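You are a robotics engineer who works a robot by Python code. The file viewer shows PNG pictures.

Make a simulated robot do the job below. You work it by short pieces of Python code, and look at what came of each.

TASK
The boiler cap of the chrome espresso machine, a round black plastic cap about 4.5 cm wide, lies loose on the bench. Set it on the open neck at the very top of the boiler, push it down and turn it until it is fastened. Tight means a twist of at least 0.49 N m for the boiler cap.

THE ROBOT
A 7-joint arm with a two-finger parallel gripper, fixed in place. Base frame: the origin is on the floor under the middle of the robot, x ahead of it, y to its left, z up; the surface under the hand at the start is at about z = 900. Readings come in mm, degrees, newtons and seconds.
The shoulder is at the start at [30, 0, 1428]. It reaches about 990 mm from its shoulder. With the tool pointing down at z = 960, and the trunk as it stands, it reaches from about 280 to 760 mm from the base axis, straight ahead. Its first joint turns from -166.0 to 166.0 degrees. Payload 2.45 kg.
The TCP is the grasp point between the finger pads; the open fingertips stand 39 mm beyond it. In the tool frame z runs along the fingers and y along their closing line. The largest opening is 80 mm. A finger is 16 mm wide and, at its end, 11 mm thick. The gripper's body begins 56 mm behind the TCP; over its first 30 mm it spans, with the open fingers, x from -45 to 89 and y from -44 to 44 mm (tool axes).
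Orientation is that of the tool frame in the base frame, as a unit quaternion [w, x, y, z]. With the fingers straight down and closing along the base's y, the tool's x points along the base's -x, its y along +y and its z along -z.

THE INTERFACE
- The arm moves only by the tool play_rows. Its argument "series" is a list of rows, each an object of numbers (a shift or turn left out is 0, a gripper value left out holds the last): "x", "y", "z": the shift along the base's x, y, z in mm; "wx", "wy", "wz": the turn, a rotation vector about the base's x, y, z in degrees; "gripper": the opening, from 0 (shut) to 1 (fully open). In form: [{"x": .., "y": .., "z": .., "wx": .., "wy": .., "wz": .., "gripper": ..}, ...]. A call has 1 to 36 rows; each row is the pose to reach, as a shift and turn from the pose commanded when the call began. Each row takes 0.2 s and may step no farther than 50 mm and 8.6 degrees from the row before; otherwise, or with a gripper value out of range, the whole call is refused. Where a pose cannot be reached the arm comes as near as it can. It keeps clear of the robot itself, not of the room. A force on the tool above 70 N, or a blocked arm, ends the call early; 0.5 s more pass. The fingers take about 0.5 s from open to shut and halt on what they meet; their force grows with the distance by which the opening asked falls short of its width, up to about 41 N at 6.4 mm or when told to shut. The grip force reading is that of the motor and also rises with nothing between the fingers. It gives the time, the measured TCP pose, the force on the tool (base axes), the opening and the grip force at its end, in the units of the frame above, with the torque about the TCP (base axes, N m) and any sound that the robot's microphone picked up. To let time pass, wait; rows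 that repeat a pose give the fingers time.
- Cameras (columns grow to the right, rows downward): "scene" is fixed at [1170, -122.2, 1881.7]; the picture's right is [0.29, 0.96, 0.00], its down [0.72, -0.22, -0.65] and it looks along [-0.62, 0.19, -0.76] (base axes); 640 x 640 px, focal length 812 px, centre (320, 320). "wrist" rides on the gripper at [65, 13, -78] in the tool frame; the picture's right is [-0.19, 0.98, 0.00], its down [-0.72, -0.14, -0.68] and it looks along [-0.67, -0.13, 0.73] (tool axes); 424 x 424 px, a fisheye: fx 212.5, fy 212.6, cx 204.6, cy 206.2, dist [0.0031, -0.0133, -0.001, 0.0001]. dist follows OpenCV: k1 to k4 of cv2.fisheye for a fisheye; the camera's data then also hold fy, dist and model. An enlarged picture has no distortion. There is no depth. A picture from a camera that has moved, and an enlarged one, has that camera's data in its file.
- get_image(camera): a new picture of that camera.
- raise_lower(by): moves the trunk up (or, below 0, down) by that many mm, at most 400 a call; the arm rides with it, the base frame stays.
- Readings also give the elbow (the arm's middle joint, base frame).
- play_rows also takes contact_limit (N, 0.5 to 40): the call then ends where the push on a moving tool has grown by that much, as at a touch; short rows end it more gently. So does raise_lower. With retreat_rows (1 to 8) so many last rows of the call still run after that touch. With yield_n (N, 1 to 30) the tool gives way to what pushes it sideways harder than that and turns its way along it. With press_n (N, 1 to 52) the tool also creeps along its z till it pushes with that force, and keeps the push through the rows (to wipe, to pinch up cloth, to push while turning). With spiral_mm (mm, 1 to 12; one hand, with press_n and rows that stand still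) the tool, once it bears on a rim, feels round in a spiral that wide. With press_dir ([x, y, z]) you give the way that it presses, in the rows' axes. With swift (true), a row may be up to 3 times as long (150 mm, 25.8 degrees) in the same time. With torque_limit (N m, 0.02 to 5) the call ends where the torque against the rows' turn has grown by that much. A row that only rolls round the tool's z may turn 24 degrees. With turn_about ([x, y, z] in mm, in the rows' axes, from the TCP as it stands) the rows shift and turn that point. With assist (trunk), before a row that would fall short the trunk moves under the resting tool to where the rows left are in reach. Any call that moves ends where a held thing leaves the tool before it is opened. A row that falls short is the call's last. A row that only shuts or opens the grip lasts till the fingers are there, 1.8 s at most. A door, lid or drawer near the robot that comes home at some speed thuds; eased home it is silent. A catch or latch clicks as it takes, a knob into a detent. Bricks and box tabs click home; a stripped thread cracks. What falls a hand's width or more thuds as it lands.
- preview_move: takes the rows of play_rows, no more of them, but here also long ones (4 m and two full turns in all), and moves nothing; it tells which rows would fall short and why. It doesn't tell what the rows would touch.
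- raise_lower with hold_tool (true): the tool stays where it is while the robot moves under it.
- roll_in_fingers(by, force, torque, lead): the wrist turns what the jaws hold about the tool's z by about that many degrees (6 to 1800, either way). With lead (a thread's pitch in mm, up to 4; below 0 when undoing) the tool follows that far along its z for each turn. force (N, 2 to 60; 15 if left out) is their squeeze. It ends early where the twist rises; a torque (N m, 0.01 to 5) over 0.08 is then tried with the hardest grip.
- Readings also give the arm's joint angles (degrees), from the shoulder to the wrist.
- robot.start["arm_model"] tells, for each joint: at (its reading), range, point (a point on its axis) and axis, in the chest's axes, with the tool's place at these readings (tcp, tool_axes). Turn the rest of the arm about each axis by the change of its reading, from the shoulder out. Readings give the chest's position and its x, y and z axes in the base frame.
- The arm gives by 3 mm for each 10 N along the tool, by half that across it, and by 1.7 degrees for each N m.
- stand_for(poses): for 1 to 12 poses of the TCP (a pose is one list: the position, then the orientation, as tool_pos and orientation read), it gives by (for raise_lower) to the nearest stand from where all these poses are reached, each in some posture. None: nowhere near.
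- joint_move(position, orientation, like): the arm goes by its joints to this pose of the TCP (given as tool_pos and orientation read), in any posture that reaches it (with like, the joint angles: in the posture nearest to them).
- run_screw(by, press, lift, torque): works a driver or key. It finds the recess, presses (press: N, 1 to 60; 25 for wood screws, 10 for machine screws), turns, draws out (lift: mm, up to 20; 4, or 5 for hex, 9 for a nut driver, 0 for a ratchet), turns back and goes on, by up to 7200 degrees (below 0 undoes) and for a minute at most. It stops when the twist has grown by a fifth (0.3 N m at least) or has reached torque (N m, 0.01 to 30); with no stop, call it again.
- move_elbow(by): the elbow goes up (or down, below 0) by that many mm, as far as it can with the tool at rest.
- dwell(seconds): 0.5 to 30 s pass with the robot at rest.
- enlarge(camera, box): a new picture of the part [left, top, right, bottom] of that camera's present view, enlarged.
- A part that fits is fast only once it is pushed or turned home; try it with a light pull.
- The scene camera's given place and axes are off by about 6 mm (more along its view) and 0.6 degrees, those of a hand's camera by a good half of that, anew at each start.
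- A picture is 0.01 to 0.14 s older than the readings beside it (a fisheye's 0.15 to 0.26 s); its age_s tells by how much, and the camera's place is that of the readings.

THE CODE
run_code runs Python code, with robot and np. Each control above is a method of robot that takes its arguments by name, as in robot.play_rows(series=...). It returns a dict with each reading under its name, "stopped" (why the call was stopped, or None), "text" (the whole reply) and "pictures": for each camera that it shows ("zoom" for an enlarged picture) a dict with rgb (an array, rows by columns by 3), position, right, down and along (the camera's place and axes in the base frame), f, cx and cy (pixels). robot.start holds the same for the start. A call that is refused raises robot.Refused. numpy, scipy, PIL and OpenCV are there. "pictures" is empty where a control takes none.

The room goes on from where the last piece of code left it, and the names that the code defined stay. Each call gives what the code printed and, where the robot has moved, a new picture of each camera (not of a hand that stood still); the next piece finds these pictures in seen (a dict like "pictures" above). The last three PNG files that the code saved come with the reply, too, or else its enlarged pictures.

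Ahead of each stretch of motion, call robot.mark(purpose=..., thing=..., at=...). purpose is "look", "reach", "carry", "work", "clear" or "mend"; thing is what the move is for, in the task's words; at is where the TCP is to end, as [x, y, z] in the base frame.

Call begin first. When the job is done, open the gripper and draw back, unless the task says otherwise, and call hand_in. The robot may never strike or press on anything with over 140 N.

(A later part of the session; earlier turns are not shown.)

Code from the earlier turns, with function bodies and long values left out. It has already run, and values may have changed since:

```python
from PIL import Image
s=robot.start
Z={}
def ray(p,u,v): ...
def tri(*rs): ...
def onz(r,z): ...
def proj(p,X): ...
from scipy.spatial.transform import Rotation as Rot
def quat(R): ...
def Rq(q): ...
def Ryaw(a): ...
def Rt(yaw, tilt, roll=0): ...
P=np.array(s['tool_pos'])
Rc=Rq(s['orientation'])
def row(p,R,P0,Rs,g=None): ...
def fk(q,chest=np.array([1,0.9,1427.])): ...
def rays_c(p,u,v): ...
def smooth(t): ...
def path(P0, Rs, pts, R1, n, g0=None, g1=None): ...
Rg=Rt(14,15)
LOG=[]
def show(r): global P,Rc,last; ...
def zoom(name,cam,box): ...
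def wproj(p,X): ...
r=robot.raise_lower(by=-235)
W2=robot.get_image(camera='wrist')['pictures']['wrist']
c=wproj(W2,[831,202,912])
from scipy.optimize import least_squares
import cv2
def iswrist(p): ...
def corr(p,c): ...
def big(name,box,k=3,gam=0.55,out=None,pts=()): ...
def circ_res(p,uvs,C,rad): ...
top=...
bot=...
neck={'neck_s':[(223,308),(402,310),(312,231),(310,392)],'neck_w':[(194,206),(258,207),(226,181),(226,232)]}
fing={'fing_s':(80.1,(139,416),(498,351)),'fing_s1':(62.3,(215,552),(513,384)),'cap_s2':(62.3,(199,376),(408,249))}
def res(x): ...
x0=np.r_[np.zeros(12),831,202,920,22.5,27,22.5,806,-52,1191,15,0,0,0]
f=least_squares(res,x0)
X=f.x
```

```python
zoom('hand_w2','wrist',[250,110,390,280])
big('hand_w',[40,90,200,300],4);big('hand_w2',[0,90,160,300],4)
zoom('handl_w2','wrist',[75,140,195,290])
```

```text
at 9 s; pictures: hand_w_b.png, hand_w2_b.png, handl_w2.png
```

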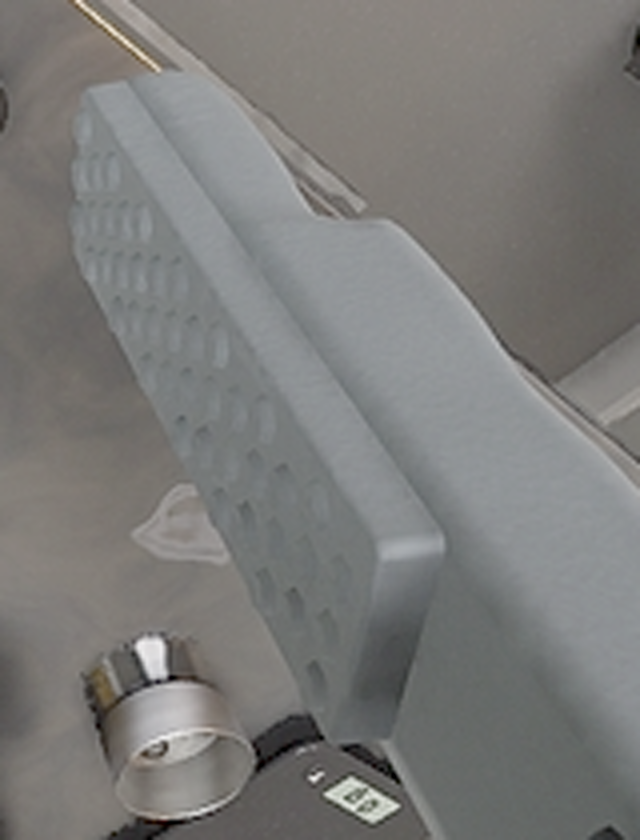

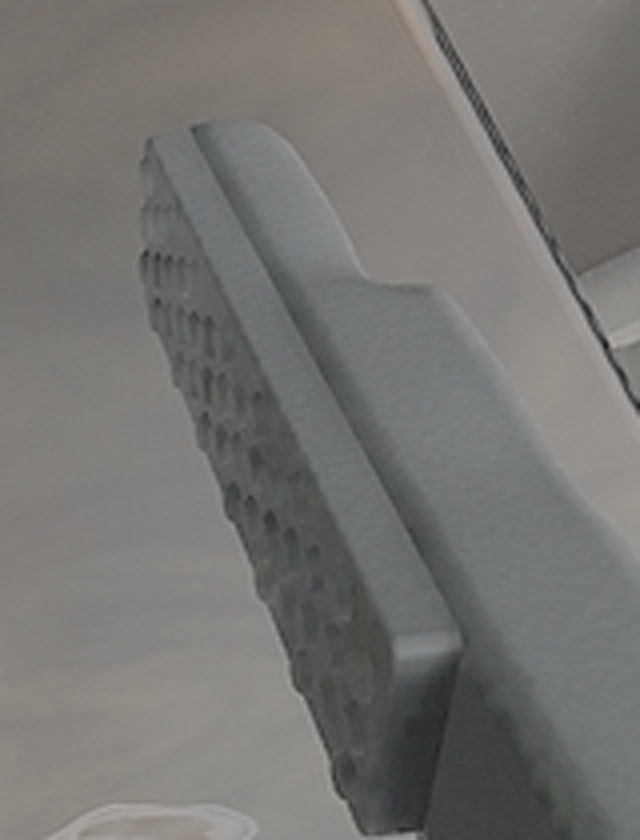

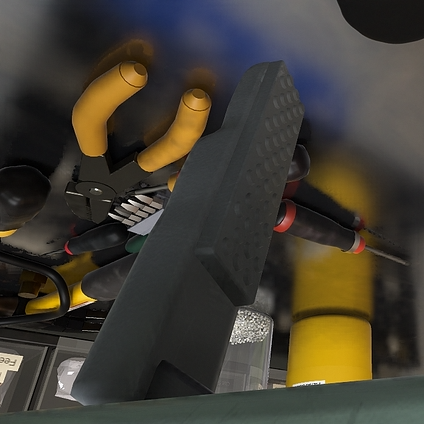

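```python
def tool_on_x(name,uv,x,c):
    p=corr(Z[name],c);o,d=ray(p,*uv);o=p['R'].T@(o-p['P']);d=p['R'].T@d
    return o+d*(x-o[0])/d[0]
for c in (np.zeros(12),X[:12]):
    for name,ox,pts in(('hand_w',40,[(88,87),(378,548),(335,743)]),('hand_w2',0,[(150,137),(394,642),(362,835)])):
        print(name,[tool_on_x(name,(ox+u/4,90+v/4),x,c) for (u,v),x in zip(pts,(8,8,-8))])
    print('left',[tool_on_x('handl_w2',uv,x,c) for uv,x in(((283,60),8),((214,250),8),((252,305),-8))])
```

```text
hand_w [array([ 8.  , 46.39, 47.37]), array([  8.  ,  45.81, -16.93]), array([ -8.  ,  45.89, -17.4 ])]
hand_w2 [array([ 8.  , 36.77, 36.68]), array([  8.  ,  36.53, -24.88]), array([ -8.  ,  36.41, -25.14])]
left [array([  8.  , -30.35,  37.17]), array([  8.  , -30.03, -25.25]), array([ -8.  , -30.29, -25.35])]
hand_w [array([ 8.  , 41.91, 41.42]), array([  8.  ,  41.82, -19.31]), array([ -8.  ,  42.16, -19.44])]
hand_w2 [array([ 8.  , 32.82, 31.23]), array([  8.  ,  32.93, -26.98]), array([ -8.  ,  33.  , -26.96])]
left [array([  8.  , -31.21,  31.57]), array([  8.  , -31.23, -27.45]), array([ -8.  , -31.83, -27.28])]
at 9 s; pictures: none, as the robot has not moved
```

```python
er=np.array([np.cos(np.radians(14)),np.sin(np.radians(14)),0])
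G=np.array([834.8,197.7,936.])-3.2*er
robot.mark(purpose='reach',thing='boiler cap',at=G.tolist())
rows=path(P,Rc,[G+[-4,-1,60],G+[0,0,36]],Rg,7,g1=0.69)
print(robot.preview_move(series=rows+[row(G,Rg,P,Rc)])['text'])
r=robot.play_rows(series=rows);show(r)
zoom('cap_w3','wrist',[135,85,285,235]);zoom('cap_s3','scene',[440,500,550,610]);
```

```text
every row is in reach
clock: 11.3
tool_pos: [831.5, 197.4, 970.6]
orientation: [0.132, -0.12, 0.984, 0.015]
wrist_force: [0.6, 0.0, -0.5]
torque: [0.0, -0.01, 0.02]
gripper_width: 54.8
grasp_force: 0.0
joint angles: [-13.1, 76.7, 3.2, 31.9, -3.8, 56.3, 1.1]
elbow: [422.8, 93.9, 1246.4]
joints allow a turn about the tool's z of: [180.0, -180.0]
trunk travel left (down, up): [-221.0, 319.0]
chest position: [1.3, 0.9, 1192.5]
chest axes: [[1.0, -0.0003, -0.0004], [0.0003, 1.0, -0.0002], [0.0004, 0.0002, 1.0]]
at 11 s; pictures: scene, wrist, cap_w3.png, cap_s3.png
```

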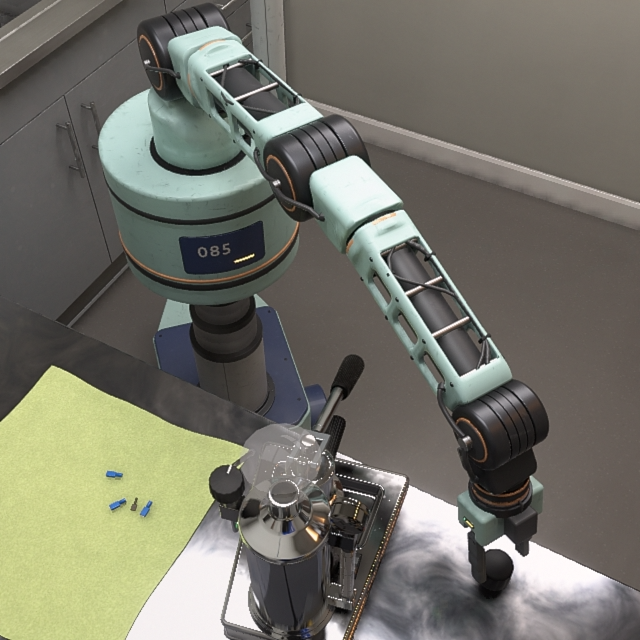

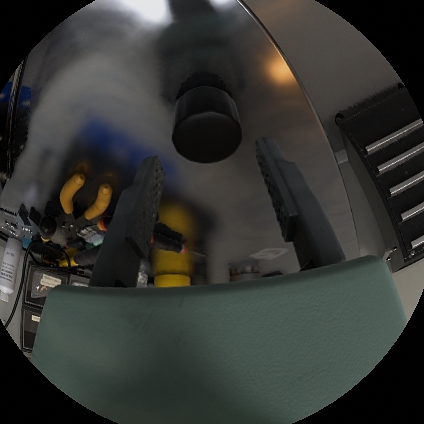

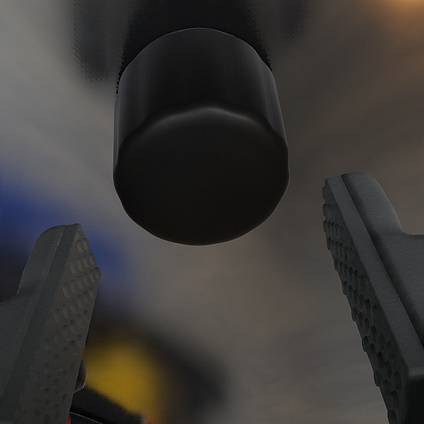

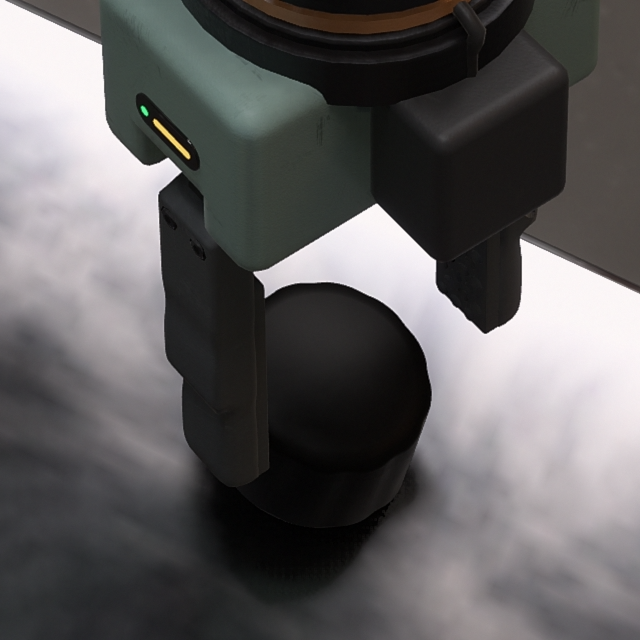

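```python
top['cap_w3']=[(112,175),(289,168),(200,245),(207,107),(140,226),(260,225),(150,122),(262,124),(121,203),(283,196)]
bot['cap_w3']=[(197,27),(150,41),(242,40),(122,72),(270,68)]
fing['cap_s3']=(54.8,(270,470),(485,333))
# pad corners in wrist pictures: name,width,sy,sx,top?,uv
pads=[('fing_w1',62.3,-1,1,0,(85,177)),('fing_w1',62.3,1,1,0,(297,134)),('cap_w3',54.8,-1,1,0,(80,223)),('cap_w3',54.8,1,1,0,(325,179))]
for name,w,ox,pts in(('hand_w',80.1,40,[(88,87),(378,548),(335,743)]),('hand_w2',62.3,0,[(150,137),(394,642),(362,835)])):
    for (u,v),sx,t in zip(pts,(1,1,-1),(0,1,1)): pads.append((name,w,1,sx,t,(ox+u/4,90+v/4)))
for uv,sx,t in(((283,60),1,0),((214,250),1,1),((252,305),-1,1)): pads.append(('handl_w2',62.3,-1,sx,t,uv))
def res(x):
    c=x[:12];C=x[12:15];rad,h,rb=x[15:18];N=x[18:21];rn=x[21];d1,b,c0,d2,hw,L=x[22:28]
    tip=lambda w:39+c0+d1*(80-w)/20+d2*((80-w)/20)**2
    o=list(c/np.array([4,4,5,.4,.4,.4,2.2,2.2,2.2,.25,.25,.25]))
    for k,v in top.items(): o+=[e/(0.5 if k!='cap_w' else 1) for e in circ_res(corr(Z[k],c),v,C,rad)]
    for k,v in bot.items(): o+=[e/0.5 for e in circ_res(corr(Z[k],c),v,C-[0,0,h],rb)]
    for k,v in neck.items(): o+=[e/0.6 for e in circ_res(corr(Z[k],c),v,N,rn)]
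    for k,(w,a1,a2) in fing.items():
        p=corr(Z[k],c)
        for sy,a in((-1,a1),(1,a2)):
            if a is not None:o+=list((proj(p,p['P']+p['R']@np.array([-hw,sy*(w/2+b),tip(w)]))-a)/4)
    for k,w,sy,sx,t,a in pads:
        p=corr(Z[k],c);o+=list((proj(p,p['P']+p['R']@np.array([sx*hw,sy*(w/2+b),tip(w)-t*L]))-a)/1.5)
    o+=[d1/10,b/1,c0/1,(rb-rad)/0.5,d2/2,(hw-7.8)/0.5,(C[2]-h-900)/5]
    return np.array(o)
f=least_squares(res,np.r_[X,0,7.8,58]);X=f.x
print(X);print(np.sqrt(np.diag(np.linalg.inv(f.jac.T@f.jac))));print(f.fun)
```

```text
[  -0.49   -3.09   -3.88   -0.3    -0.25    0.09   -2.81   -3.14    0.03   -0.08   -0.24    0.25  834.36  197.81  931.8    20.74   29.13   21.41
  806.95  -53.23 1197.23   14.52  -12.52    0.74   -0.48    4.98    7.8    59.02]
[2.34 2.01 1.41 0.08 0.13 0.18 0.35 0.17 0.99 0.05 0.05 0.09 0.42 0.19 1.03 0.11 0.83 0.27 0.63 0.49 1.27 0.21 1.08 0.18 0.88 1.05 0.15 0.48]
[-0.12 -0.77 -0.78 -0.74 -0.63  0.23 -1.28 -1.43  0.02 -0.31 -0.94  0.98  0.77 -0.15  3.7  -4.04  2.31  2.91 -2.72 -3.65  1.26  0.29 -0.72  1.61
  0.11  1.18 -0.32  0.29  0.42  0.78 -0.42  0.7  -0.03 -0.87 -1.71  0.02  0.01  1.08  1.7   0.59 -4.16  1.82 -3.   -2.4   1.96  1.44 -1.36 -1.04
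 -3.57 -2.94 -3.3  -1.42 -1.57  0.41 -0.07  1.5  -0.79  0.83 -0.89 -0.21 -0.28  3.22  3.03  2.62  2.17  2.59 -0.66  0.09 -0.33 -0.3   0.47 -0.27
  0.55  0.46  0.32  0.48 -0.02  0.37  0.13  0.    0.18 -0.34  0.11  0.04  0.33 -0.3   0.09 -0.01 -0.12  0.61  0.42 -2.6   0.58 -0.67  4.27  1.82
  1.46  1.31 -0.13  1.46  0.28  0.34 -0.54  0.07 -1.25 -1.05 -0.59 -0.29 -0.35 -0.3  -1.41 -0.03 -2.25 -0.22 -0.26 -0.17 -1.25  0.74 -0.48  1.35
  2.49 -0.01  0.53]
at 11 s; pictures: none, as the robot has not moved
```

```python
zoom('cap_w4','wrist',[135,85,285,235]);zoom('cap_s4','scene',[440,500,550,610]);zoom('hand_w4','wrist',[240,110,380,280])
for k,p in Z.items():
    if iswrist(p): print(k,p['position'],p['R'].T@(p['position']-p['P']),np.round(p['R'].T@p['along'],4).tolist())
print(seen['wrist']['position'],W2['position'])
big('hand_w4',[0,90,160,330],4)
```

```text
mach_w [ 521.6   78.3 1582.2] [ 65.4   12.15 -76.68] [-0.6681, -0.1311, 0.7324]
neck_w [ 521.6   78.3 1582.2] [ 65.4   12.15 -76.68] [-0.6681, -0.1311, 0.7324]
cap_w [ 521.6   78.3 1582.2] [ 65.4   12.15 -76.68] [-0.6681, -0.1311, 0.7324]
neck_w2 [ 521.6   78.3 1582.2] [ 65.4   12.15 -76.68] [-0.6681, -0.1312, 0.7324]
all_w [ 521.6   78.3 1582.2] [ 65.4   12.15 -76.68] [-0.6681, -0.1312, 0.7324]
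lev_w [ 521.6   78.3 1582.2] [ 65.4   12.15 -76.68] [-0.6681, -0.1312, 0.7324]
hand_w [ 521.6   78.3 1582.2] [ 65.4   12.15 -76.68] [-0.6681, -0.1312, 0.7324]
cap_w1 [ 724.1  189.2 1309.1] [ 64.05  12.53 -79.28] [-0.6685, -0.1307, 0.7322]
fing_w1 [ 724.1  189.2 1309.1] [ 64.05  12.53 -79.28] [-0.6685, -0.1307, 0.7322]
cap_w2 [ 724.   190.1 1075.2] [ 63.68  13.33 -77.11] [-0.6686, -0.1324, 0.7316]
hand_w2 [ 724.   190.1 1075.2] [ 63.68  13.33 -77.11] [-0.6686, -0.1324, 0.7316]
handl_w2 [ 724.   190.1 1075.2] [ 63.68  13.33 -77.11] [-0.6686, -0.1324, 0.7316]
cap_w3 [ 747.8  189.2 1027.7] [ 65.24  12.01 -77.02] [-0.6673, -0.1312, 0.7332]
cap_w4 [ 747.8  189.2 1027.7] [ 65.24  12.01 -77.02] [-0.6673, -0.1312, 0.7332]
hand_w4 [ 747.8  189.2 1027.7] [ 65.24  12.01 -77.02] [-0.6673, -0.1312, 0.7332]
[ 747.8  189.2 1027.7] [ 724.   190.1 1075.2]
at 11 s; pictures: cap_s4.png, hand_w4.png, hand_w4_b.png
```

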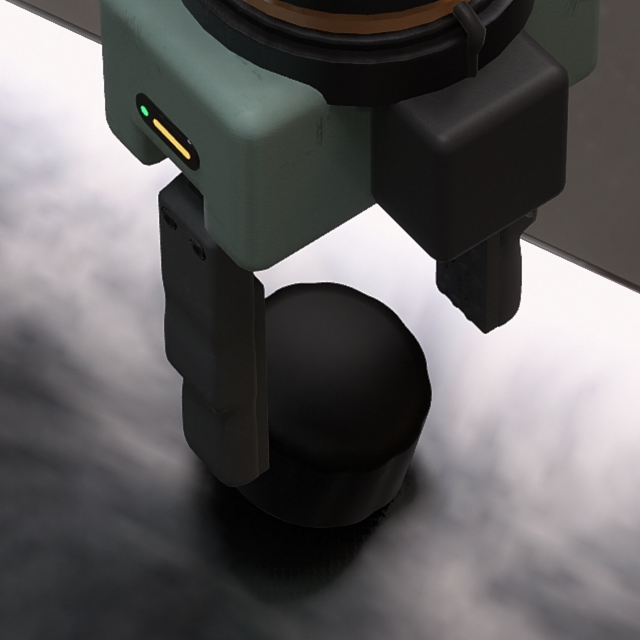

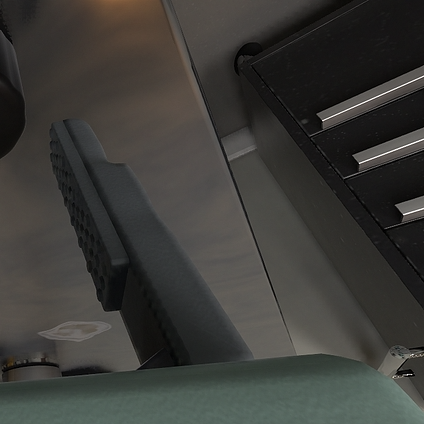

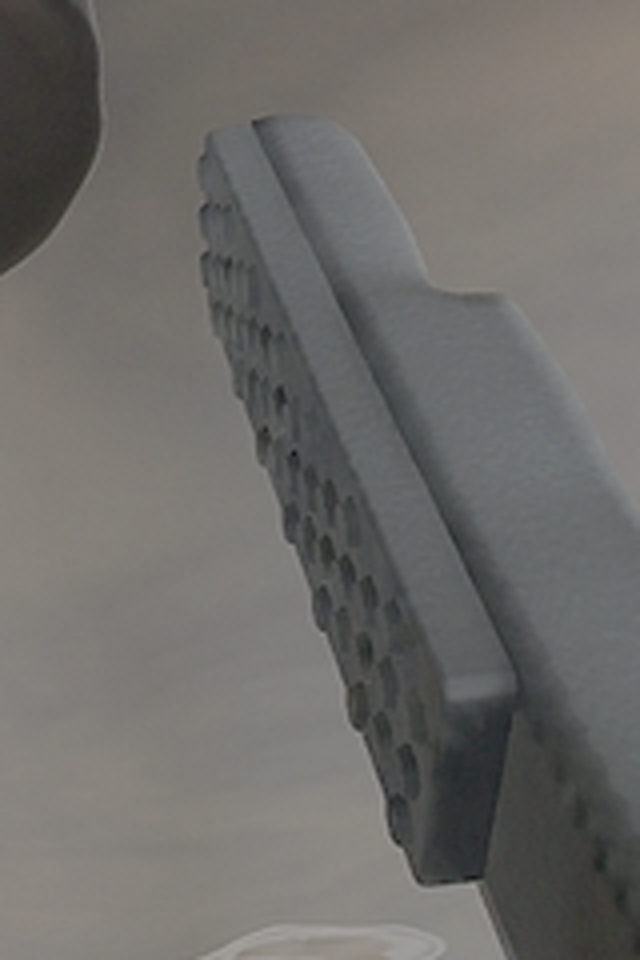

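```python
for (u,v),sx,t in zip([(210,133),(445,688),(418,884)],(1,1,-1),(0,1,1)): pads.append(('hand_w4',54.8,1,sx,t,(u/4,90+v/4)))
M0=np.array([64.6,12.5,-77.5]);p=Z['mach_w'];A0=p['R'].T@np.c_[p['right'],p['down'],p['along']];A0=Rot.from_matrix(A0).as_matrix()
def key(p): return tuple(np.round(p['P'],1))
def stations():
    S={}
    for p in Z.values():
        if iswrist(p):
            R=Rot.from_matrix(np.c_[p['right'],p['down'],p['along']]).as_matrix()@A0.T
            S[key(p)]=((p['P']+p['position']-R@M0)/2,R)
    return S
ST=stations();SK=list(ST)
def pose(p,n):
    i=SK.index(key(p));Pp,R=ST[SK[i]];return Pp+n[6*i:6*i+3],Rot.from_rotvec(np.radians(n[6*i+3:6*i+6])).as_matrix()@R
def cam(k,c,n):
    p=Z[k];Pp,R=pose(p,n)
    if iswrist(p):
        q=dict(p);A=R@Rot.from_rotvec(np.radians(c[9:12])).as_matrix()@A0
        q.update(position=Pp+R@(M0+c[6:9]),right=A[:,0],down=A[:,1],along=A[:,2])
    else:q=corr(p,c)
    q['P']=Pp;q['R']=R;return q
def res(x):
    c=x[:12];C=x[12:15];rad,h,rb=x[15:18];N=x[18:21];rn=x[21];d1,b,c0,d2,hw,L=x[22:28];n=x[28:28+6*len(SK)]
    tip=lambda w:39+c0+d1*(80-w)/20+d2*((80-w)/20)**2
    o=list(c/np.array([4,4,5,.4,.4,.4,2.2,2.2,2.2,.25,.25,.25]))+list(n/np.tile([.8,.8,.8,.2,.2,.2],len(SK)))
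    for k,v in top.items(): o+=[e/(0.5 if k!='cap_w' else 1) for e in circ_res(cam(k,c,n),v,C,rad)]
    for k,v in bot.items(): o+=[e/0.5 for e in circ_res(cam(k,c,n),v,C-[0,0,h],rb)]
    for k,v in neck.items(): o+=[e/0.5 for e in circ_res(cam(k,c,n),v,N,rn)]
    for k,(w,a1,a2) in fing.items():
        p=cam(k,c,n)
        for sy,a in((-1,a1),(1,a2)):
            if a is not None:o+=list((proj(p,p['P']+p['R']@np.array([-hw,sy*(w/2+b),tip(w)]))-a)/3)
    for k,w,sy,sx,t,a in pads:
        p=cam(k,c,n);o+=list((proj(p,p['P']+p['R']@np.array([sx*hw,sy*(w/2+b),tip(w)-t*L]))-a)/1.5)
    o+=[d1/10,b/1,c0/1,(rb-rad)/0.5,d2/3,(hw-7.8)/0.5,(C[2]-h-900)/5]
    return np.array(o)
f=least_squares(res,np.r_[X,np.zeros(6*len(SK))]);X=f.x
print(X);print(np.sqrt(np.diag(np.linalg.inv(f.jac.T@f.jac))));print(f.fun)
Pp,R=pose(Z['cap_w3'],X[28:]);print(Pp,X[12:15]-Pp)
```

```text
[   0.95   -2.99   -3.57   -0.3    -0.24    0.14   -3.21   -2.67    1.43    0.01   -0.23    0.2   834.9   198.12  930.71   20.71   29.58   21.27
  807.95  -53.15 1197.     14.53   -6.06    0.93   -0.43   -0.02    7.75   59.43    0.08    0.08    0.17    0.03   -0.08   -0.05    0.05   -0.
   -0.01   -0.05   -0.07   -0.     -0.9     0.3    -0.52    0.06    0.08    0.03    0.73   -0.26    0.42   -0.08   -0.14    0.04]
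[2.75 2.32 1.84 0.11 0.16 0.19 0.41 0.28 1.05 0.11 0.13 0.15 0.67 0.58 1.17 0.12 0.85 0.27 0.85 0.7  1.45 0.18 0.92 0.18 0.89 0.72 0.14 0.46 0.75
 0.71 0.75 0.14 0.13 0.17 0.6  0.56 0.69 0.12 0.14 0.19 0.55 0.54 0.6  0.18 0.18 0.19 0.57 0.56 0.63 0.19 0.19 0.19]
[ 0.24 -0.75 -0.71 -0.76 -0.6   0.34 -1.46 -1.22  0.65  0.03 -0.92  0.82  0.11  0.11  0.21  0.13 -0.38 -0.27  0.07 -0.   -0.01 -0.24 -0.35 -0.01
 -1.13  0.37 -0.64  0.31  0.42  0.13  0.91 -0.33  0.52 -0.38 -0.68  0.22  0.82  0.31 -0.15 -0.51 -0.52  0.05  0.15 -0.75 -0.34 -0.85  0.36  0.34
  0.58  0.61 -0.17  0.24  0.71  0.89 -0.2   0.76 -0.05 -0.59 -0.37 -0.13  0.04 -0.16  0.98  0.45 -0.36 -1.13 -0.84  0.33 -0.73 -0.63 -0.69  0.13
 -0.35 -0.23 -0.42  0.11  0.32 -0.23  0.12  0.28 -0.81  0.91 -0.86  0.06 -0.14  0.09  0.25  0.11  0.56  1.36 -0.24 -0.43 -0.36 -0.36  0.    0.18
  0.6   0.61 -0.06  0.12 -0.13 -0.01 -0.32  0.38  0.31 -0.24  0.18 -0.05  0.87 -0.54 -1.06 -0.06 -0.84  0.58 -0.71 -0.68  1.25  1.49  0.26  0.22
 -0.09 -0.39 -0.73 -0.03  0.34  0.03 -0.62  0.19 -0.32 -0.35  0.43  0.44  0.48 -0.03  0.17  0.13 -0.32 -0.37  0.91 -0.68 -0.82 -0.33 -0.35  0.33
 -0.02  0.48 -0.61  0.93 -0.43  1.13 -0.01 -0.1   0.23]
[832.02 196.83 970.66] [  2.88   1.29 -39.95]
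at 11 s; pictures: none, as the robot has not moved
```

```python
def lin(d,n,g=None,ease=True):
    rows=[]
    for i in range(1,n+1):
        t=smooth(i/n) if ease else i/n
        q=dict(x=float(d[0]*t),y=float(d[1]*t),z=float(d[2]*t))
        if g is not None:q['gripper']=g
        rows.append(q)
    return rows
r=robot.play_rows(series=lin([-1.3,0.3,-34],7,ease=False),contact_limit=8);show(r)
if not r['stopped']:
    r=robot.play_rows(series=[dict(gripper=0)]);show(r)
zoom('cap_w5','wrist',[135,95,285,245]);zoom('cap_s5','scene',[440,510,550,620]);
```

```text
clock: 13.6
tool_pos: [830.0, 197.7, 935.6]
orientation: [0.132, -0.119, 0.984, 0.015]
wrist_force: [0.1, 0.4, -0.5]
torque: [0.01, -0.02, 0.02]
gripper_width: 54.8
grasp_force: 0.1
joint angles: [-13.1, 79.3, 3.1, 31.6, -3.8, 53.9, 1.2]
elbow: [427.7, 94.4, 1229.2]
joints allow a turn about the tool's z of: [180.0, -180.0]
trunk travel left (down, up): [-221.0, 319.0]
chest position: [0.9, 0.8, 1192.5]
chest axes: [[1.0, -0.0002, -0.0004], [0.0002, 1.0, -0.0001], [0.0004, 0.0001, 1.0]]
clock: 15.0
tool_pos: [830.9, 196.0, 936.2]
orientation: [0.131, -0.119, 0.984, 0.014]
wrist_force: [-0.4, -0.9, 0.6]
mean force: [0.04, 0.15, 0.07]
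torque: [0.0, -0.02, -0.03]
gripper_width: 42.5
grasp_force: 40.4
joint angles: [-13.1, 79.6, 3.1, 30.9, -3.8, 54.4, 1.1]
elbow: [422.6, 94.1, 1227.6]
joints allow a turn about the tool's z of: [180.0, -180.0]
trunk travel left (down, up): [-221.0, 319.0]
chest position: [1.0, 0.8, 1192.5]
chest axes: [[1.0, -0.0002, -0.0004], [0.0002, 1.0, -0.0001], [0.0004, 0.0001, 1.0]]
at 15 s; pictures: scene, wrist, cap_w5.png, cap_s5.png
```

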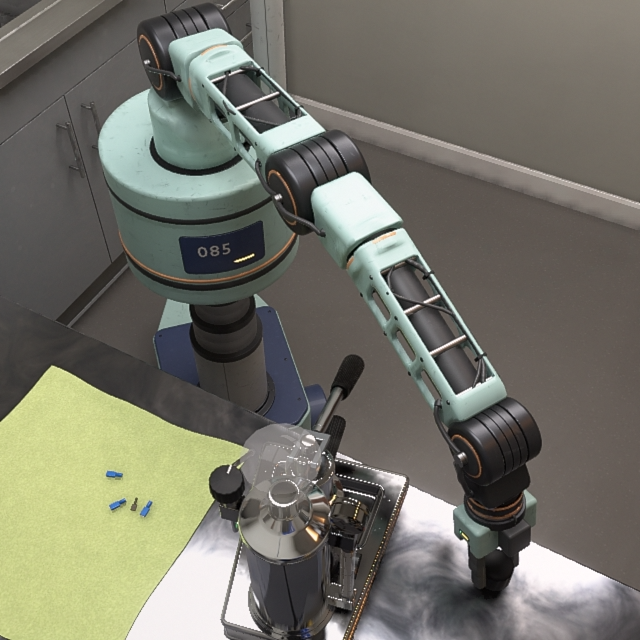

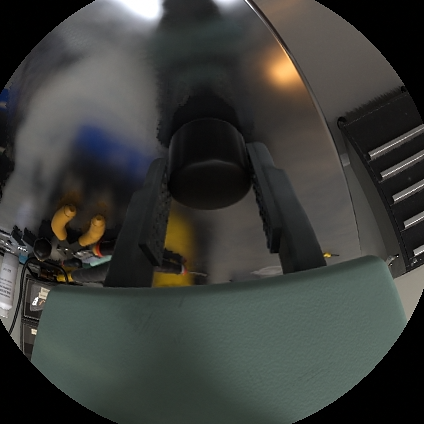

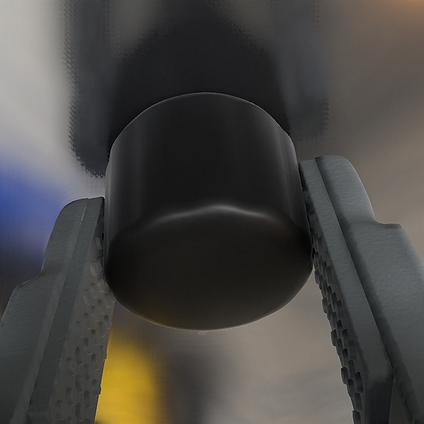

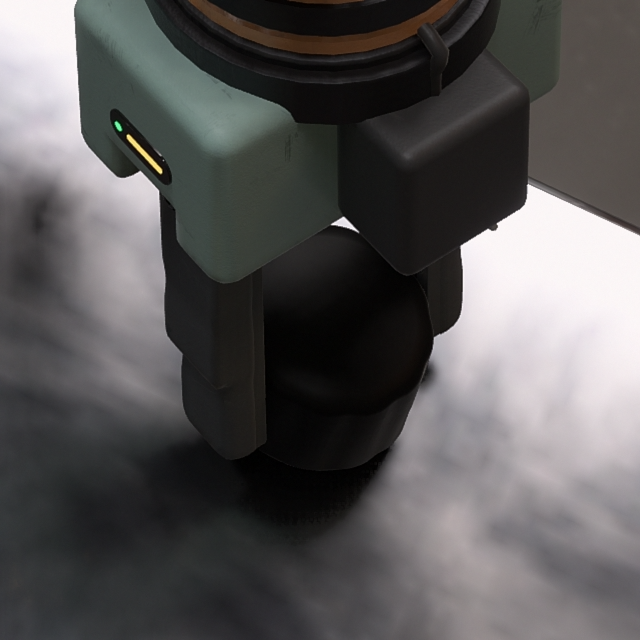

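```python
Pg=np.array([830.6,197.0,936.2]);Rgr=Rc.copy()
capb_t=Rgr.T@(np.array([834.9,198.1,901.1])-Pg);capax_t=Rgr.T@np.array([0,0,1.]);print(capb_t,capax_t)
N=X[18:21].copy()
Rn=Rot.from_euler('z',40,degrees=True).as_matrix()@Rgr
T=N+[0,0,56]-Rn@capb_t
robot.mark(purpose='carry',thing='boiler cap',at=(T-[0,0,64]).tolist())
r=robot.raise_lower(by=235);show(r)
rows=path(P,Rc,[[822,190,1290],[808,60,1310],T],Rn,15)
pv=robot.preview_move(series=rows)['text'];print(T,pv)
if not r['stopped'] and pv.startswith('every') and r['gripper_width']>38:
    r=robot.play_rows(series=rows);show(r)
zoom('w6','wrist',[135,70,285,220]);zoom('s6','scene',[230,430,340,540]);
```

```text
[ 4.88  0.17 35.04] [-0.26 -0.   -0.97]
clock: 19.0
tool_pos: [829.9, 198.1, 1170.0]
orientation: [0.131, -0.119, 0.984, 0.014]
wrist_force: [-0.2, -0.7, -0.3]
torque: [0.01, 0.02, 0.01]
gripper_width: 42.5
grasp_force: 41.0
joint angles: [-13.2, 79.8, 2.7, 30.8, -3.3, 54.4, 1.0]
elbow: [423.9, 93.7, 1464.7]
trunk travel left (down, up): [-456.0, 84.0]
chest position: [1.7, 1.2, 1427.3]
chest axes: [[1.0, -0.0001, -0.0005], [0.0001, 1.0, 0.0], [0.0005, 0.0, 1.0]]
[ 805.36  -56.76 1288.1 ] every row is in reach
clock: 22.4
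tool_pos: [805.6, -55.1, 1288.7]
orientation: [0.118, -0.448, 0.884, 0.058]
wrist_force: [-0.8, -0.2, -0.7]
torque: [-0.01, -0.01, 0.01]
gripper_width: 42.5
grasp_force: 40.5
joint angles: [14.1, 65.1, 18.1, 44.5, -3.5, 64.0, -59.9]
elbow: [405.2, -79.4, 1565.2]
joints allow a turn about the tool's z of: [250.0, -120.0]
trunk travel left (down, up): [-456.0, 84.0]
chest position: [1.7, 1.0, 1427.4]
chest axes: [[1.0, -0.0001, -0.0005], [0.0001, 1.0, 0.0001], [0.0005, -0.0001, 1.0]]
at 22 s; pictures: scene, wrist, w6.png, s6.png
```

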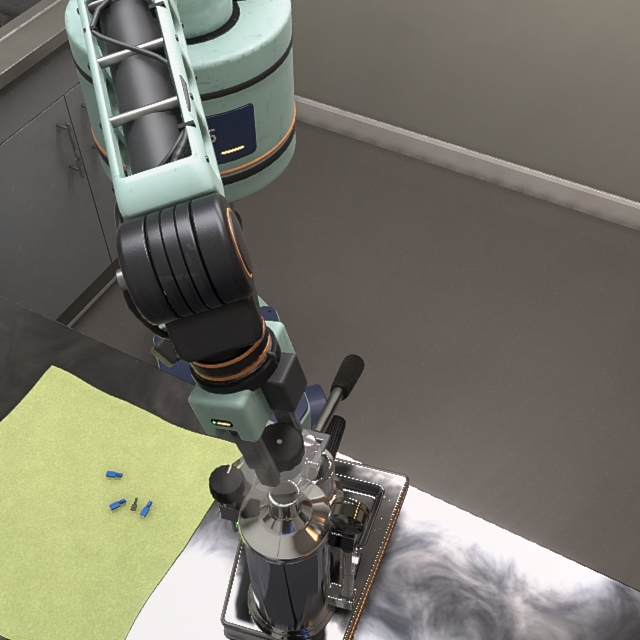

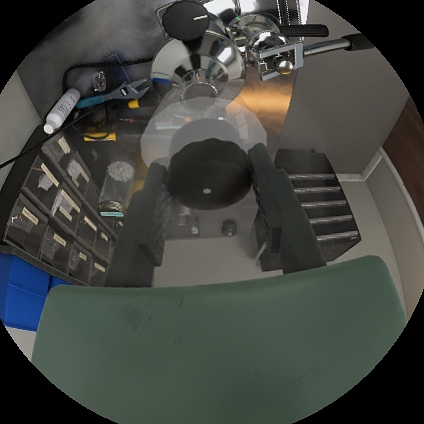

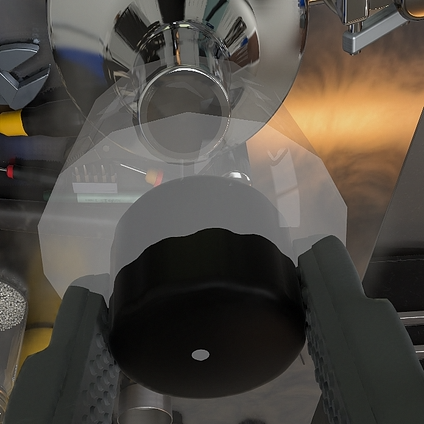

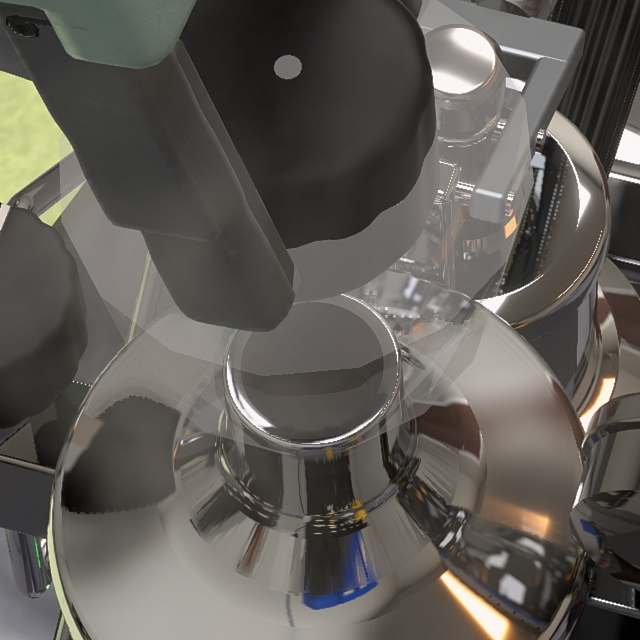

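```python
zoom('w6n','wrist',[168,62,228,122]);zoom('w6c','wrist',[155,108,265,218]);zoom('s6c','scene',[225,400,335,510])
big('w6n',[0,0,424,424],2,0.7);big('w6c',[0,0,424,424],2,0.6);big('s6c',[100,100,560,640],2,0.7)
```

```text
at 22 s; pictures: w6n_b.png, w6c_b.png, s6c_b.png
```

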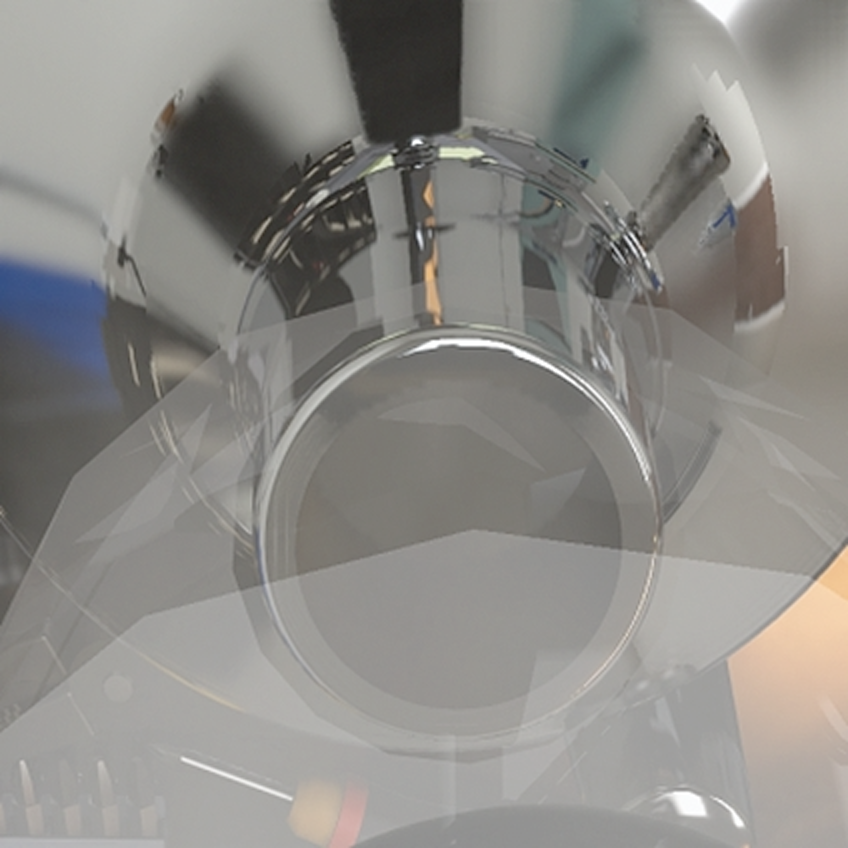

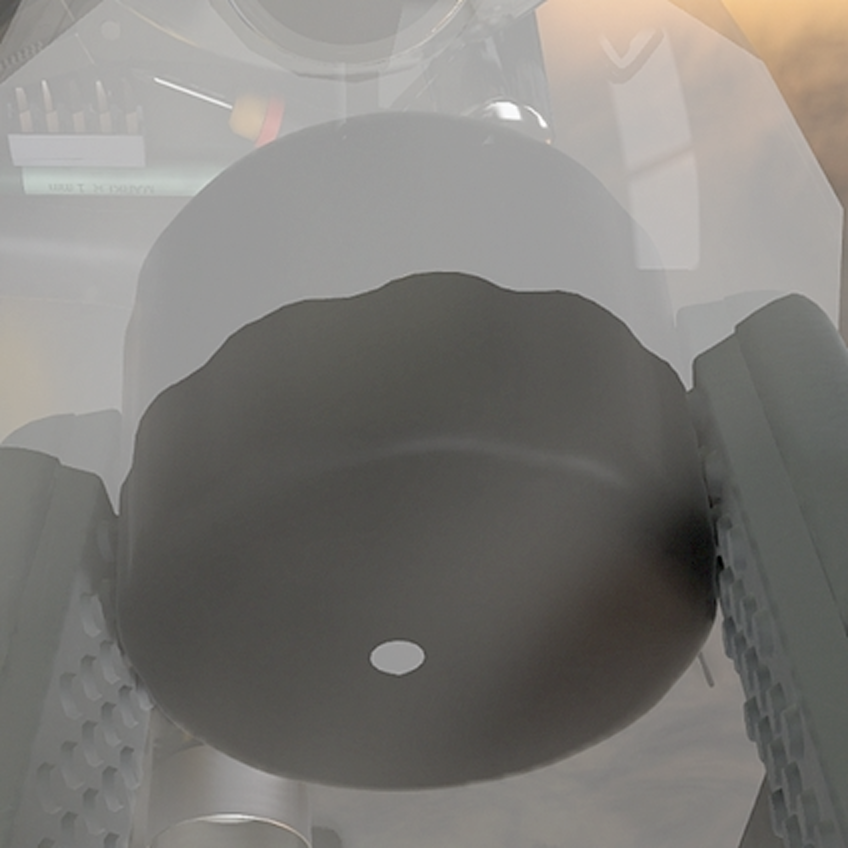

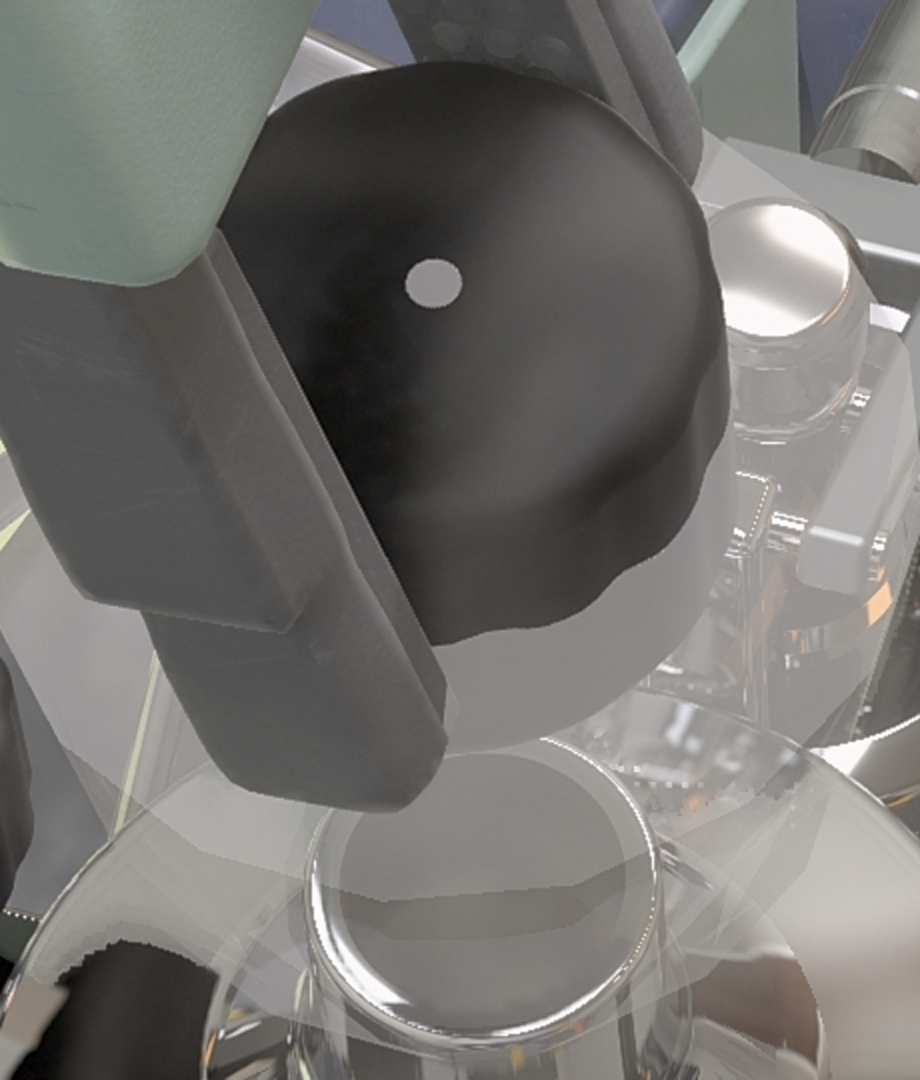

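```python
h2=lambda L,o=0:[(o+u/2,o+v/2) for u,v in L]
neck['w6n']=h2([(252,535),(663,530),(455,323),(460,746),(310,385),(603,385),(312,685),(607,680)])
neck['s6c']=h2([(304,890),(664,885),(485,1050),(610,772),(355,1003),(615,1000)],100)
cb={'w6c':h2([(400,111),(300,128),(220,175),(160,240),(500,126),(570,160),(630,217)]),'s6c':h2([(480,753),(560,728),(640,680),(700,610)],100)}
ct={'w6c':h2([(400,790),(280,777),(190,735),(530,772),(620,732),(690,665),(122,630),(440,438),(300,468),(600,462)]),'s6c':h2([(450,61),(350,78),(280,108),(540,75),(610,108),(690,190),(718,280)],100)}
ST=stations();SK=list(ST);nS=len(SK);print(SK)
def circ3(p,uvs,C,ax,rad):
    o=[]
    for uv in uvs:
        a,d=ray(p,*uv);o.append(np.linalg.norm(a+d*((C-a)@ax)/(d@ax)-C)-rad)
    return o
def res2(x):
    c=x[:12];n=x[28:28+6*nS];e=x[28+6*nS:];rad,h,rb=x[15:18];N=x[18:21]
    B=e[:3];ax=np.array([np.radians(e[3]),np.radians(e[4]),1]);ax/=np.linalg.norm(ax);o=[]
    for k,v in cb.items():o+=[q/0.35 for q in circ3(cam(k,c,n),v,B,ax,rb)]
    for k,v in ct.items():o+=[q/0.4 for q in circ3(cam(k,c,n),v,B+h*ax,ax,rad)]
    D=np.r_[N[:2]+e[6:8],e[5]]
    o+=list((proj(cam('w6c',c,n),D)-np.array([397,657])/2)/1)+list((proj(cam('s6c',c,n),D)-(100+np.array([433,283])/2))/1)+list(e[6:8]/1)+list(e[3:5]/1.5)
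    return np.r_[res(x),o]
f=least_squares(res2,np.r_[X[:52],np.zeros(6*(nS-4)),808,-53,1253,0,0,1284,0,0]);X2=f.x
print(X2);print(np.sqrt(np.diag(np.linalg.inv(f.jac.T@f.jac)))[-8:]);print(f.fun[-36:],np.abs(f.fun).max())
e=X2[-8:];print('neck',X2[18:22],'neck - cap bottom',X2[18:21]-e[:3],'tilt',e[3:5])
Pp,R=pose(Z['w6c'],X2[28:]);print(Pp,R.T@(e[:3]-Pp),R@capax_t*57.3)
```

```text
[(np.float64(587.0), np.float64(66.3), np.float64(1505.5)), (np.float64(807.0), np.float64(197.0), np.float64(1249.0)), (np.float64(806.2), np.float64(196.9), np.float64(1017.1)), (np.float64(831.5), np.float64(197.4), np.float64(970.6)), (np.float64(830.9), np.float64(196.0), np.float64(936.2)), (np.float64(805.6), np.float64(-55.1), np.float64(1288.7))]
[   4.64   -1.67   -3.73   -0.33   -0.08    0.33   -3.48   -2.67    2.02    0.03   -0.25    0.22  834.75  197.97  931.23   20.45   29.6    21.
  808.35  -53.3  1195.61   14.58   -6.03    0.8    -0.48   -0.05    7.72   59.04   -0.06    0.02   -0.01    0.09   -0.05   -0.08    0.32    0.25
   -0.24   -0.11    0.01    0.01   -0.83    0.21   -0.5     0.05    0.07    0.03    0.78   -0.37    0.6    -0.08   -0.14    0.06   -0.     -0.
    0.      0.      0.     -0.     -0.4    -0.03    0.21    0.09   -0.04   -0.    807.84  -52.34 1254.45    0.85   -0.03 1285.82    0.02   -0.22]
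[0.63 0.59 1.24 0.55 0.55 1.11 0.32 0.27]
[ 0.28  0.11 -1.26 -1.41  0.08 -0.12  0.29  1.64 -0.12 -0.92 -1.35 -0.1  -0.07 -1.11  0.75  0.64  0.46 -0.83  0.04 -2.2   1.44 -0.81 -0.65  0.26
 -1.28 -1.62 -1.55 -1.3   2.1   0.9  -1.52  1.81  0.02 -0.22  0.57 -0.02] 2.198111549630122
neck [ 808.35  -53.3  1195.61   14.58] neck - cap bottom [  0.51  -0.95 -58.85] tilt [ 0.85 -0.03]
[ 805.02  -55.67 1288.96] [ 4.9  -0.36 34.43] [ 0.16 -0.28 57.3 ]
at 22 s; pictures: none, as the robot has not moved
```

```python
N=X2[18:21].copy()
r=robot.play_rows(series=lin([0.3,-0.9,-52],7));show(r)
zoom('w7c','wrist',[155,88,265,198]);zoom('s7c','scene',[225,430,335,540])
big('w7c',[0,0,424,424],2,0.6);big('s7c',[100,100,560,640],2,0.7)
```

```text
clock: 24.2
tool_pos: [805.6, -57.9, 1239.2]
orientation: [0.118, -0.448, 0.884, 0.058]
wrist_force: [-0.9, 0.3, -1.1]
torque: [-0.04, 0.06, -0.01]
gripper_width: 42.5
grasp_force: 40.7
joint angles: [14.2, 68.8, 17.8, 45.0, -3.7, 59.9, -60.8]
elbow: [414.4, -86.3, 1540.1]
joints allow a turn about the tool's z of: [250.0, -120.0]
trunk travel left (down, up): [-456.0, 84.0]
chest position: [1.7, 1.1, 1427.4]
chest axes: [[1.0, -0.0001, -0.0005], [0.0001, 1.0, 0.0], [0.0005, 0.0, 1.0]]
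at 24 s; pictures: scene, wrist, s7c.png, w7c_b.png, s7c_b.png
```

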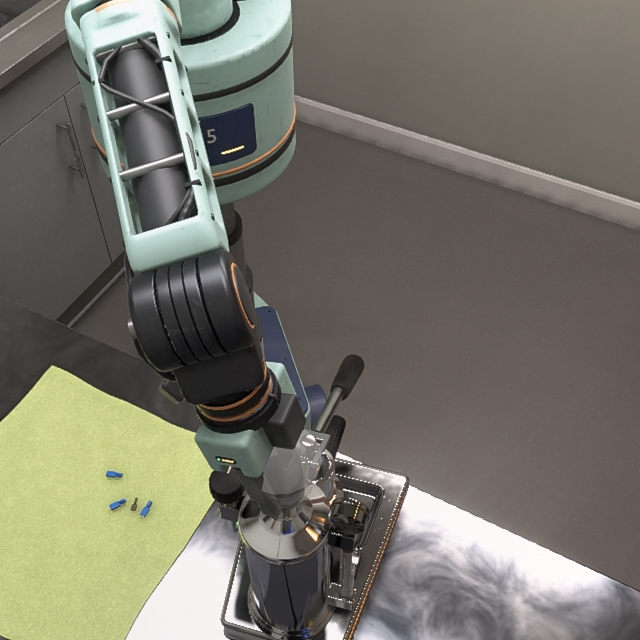

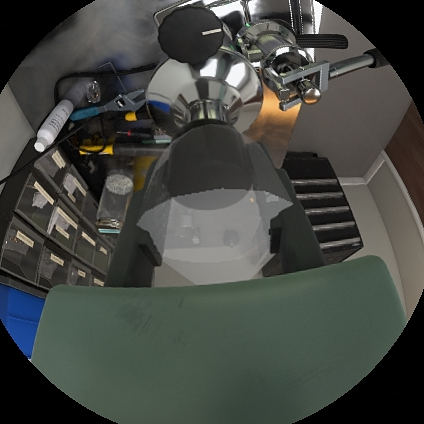

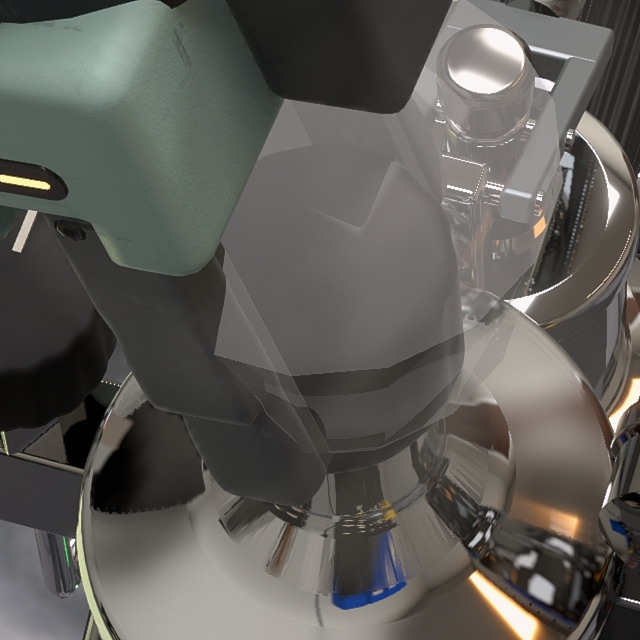

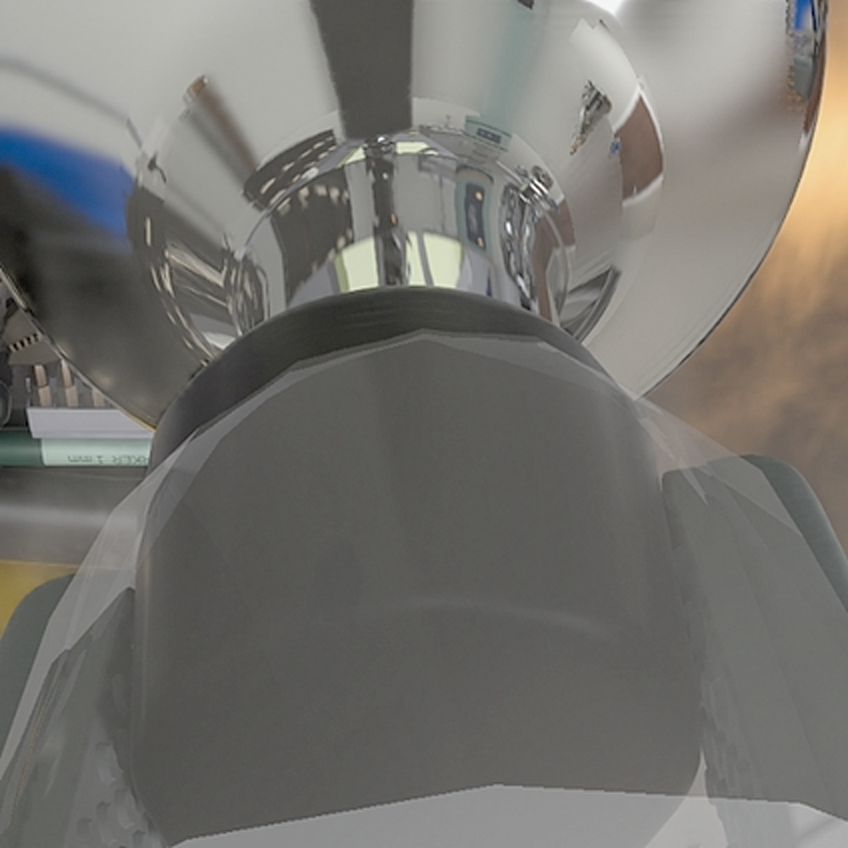

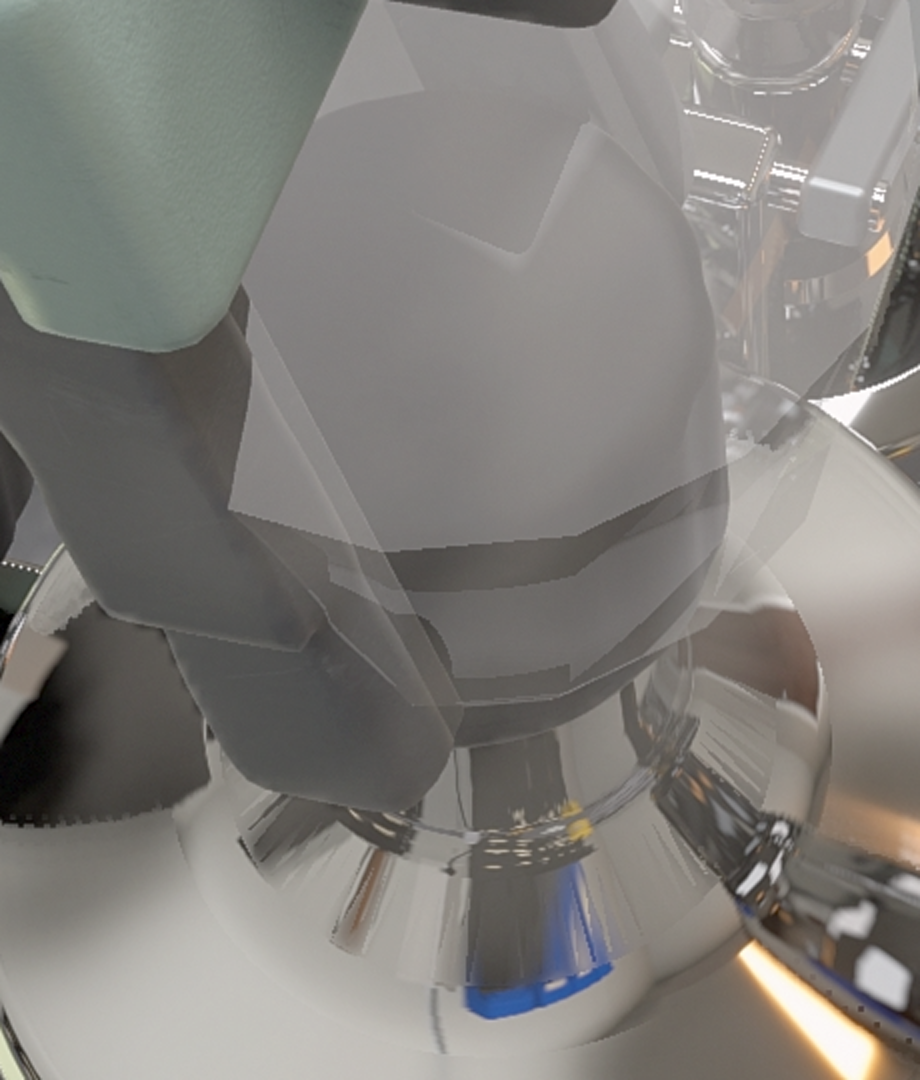

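```python
CC=X2[:12].copy();rad,hh,rb=X2[15:18]
def fit_scene(name,bpts,tpts,z0):
    p=corr(Z[name],CC);ax=np.array([np.radians(.6),0,1.])
    g=lambda x:circ3(p,bpts,np.r_[x,z0],ax,rb)+circ3(p,tpts,np.r_[x,z0]+hh*ax,ax,rad)
    f=least_squares(g,[808,-53]);return f.x,f.fun
print(fit_scene('s6c',cb['s6c'],ct['s6c'],1254.45))
for z0 in(1202,1203,1204):print(z0,fit_scene('s7c',h2([(480,746),(556,727),(630,683),(700,605)],100),h2([(440,90),(350,104),(620,145),(690,225),(715,310)],100),z0)[0])
ST=stations();print(ST[key(Z['w6c'])][0],ST[key(Z['w7c'])][0],Z['w7c']['position']-Z['w6c']['position'])
for L in LOG[-2:]: print(fk(L['joint angles'],np.array(L['chest position']))[0])
def wcam(name):
    p=Z[name];Pp,R=stations()[key(p)];q=dict(p);A=R@Rot.from_rotvec(np.radians(CC[9:12])).as_matrix()@A0
    q.update(position=Pp+R@(M0+CC[6:9]),right=A[:,0],down=A[:,1],along=A[:,2],P=Pp,R=R);return q
def overlay(name,circles,k=2,gam=0.65):
    p=wcam(name) if iswrist(Z[name]) else corr(Z[name],CC)
    im=cv2.resize((255*(p['rgb']/255.)**gam).astype(np.uint8),None,fx=k,fy=k,interpolation=cv2.INTER_CUBIC)
    for (C,r_),col in zip(circles,[(255,0,0),(0,255,0),(0,0,255),(255,255,0),(255,0,255)]):
        for a in np.radians(np.arange(0,360,6)):
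            u,v=proj(p,np.array(C)+r_*np.array([np.cos(a),np.sin(a),0]));cv2.circle(im,(int(round(u*k)),int(round(v*k))),1,col,-1)
    Image.fromarray(im).save(name+'_o.png')
for nme in('w6n','w7c','s7c'):overlay(nme,[(N,14.6),(N-[0,0,22],16.5),(N-[0,0,27],26)],k=2 if nme[0]=='w' else 1.4)
```

```text
(array([808.07, -53.05]), array([ 0.27, -0.15, -0.19, -0.11,  0.03, -0.16, -0.  ,  0.02, -0.01,  0.08,  0.13]))
1202 [808.35 -54.67]
1203 [808.9  -54.81]
1204 [809.45 -54.96]
[ 805.43  -55.64 1288.75] [ 805.51  -58.18 1239.04] [  0.1  -2.2 -49.9]
[ 806.04  -55.1  1290.22]
[ 807.22  -57.31 1238.6 ]
at 24 s; pictures: w6n_o.png, w7c_o.png, s7c_o.png
```

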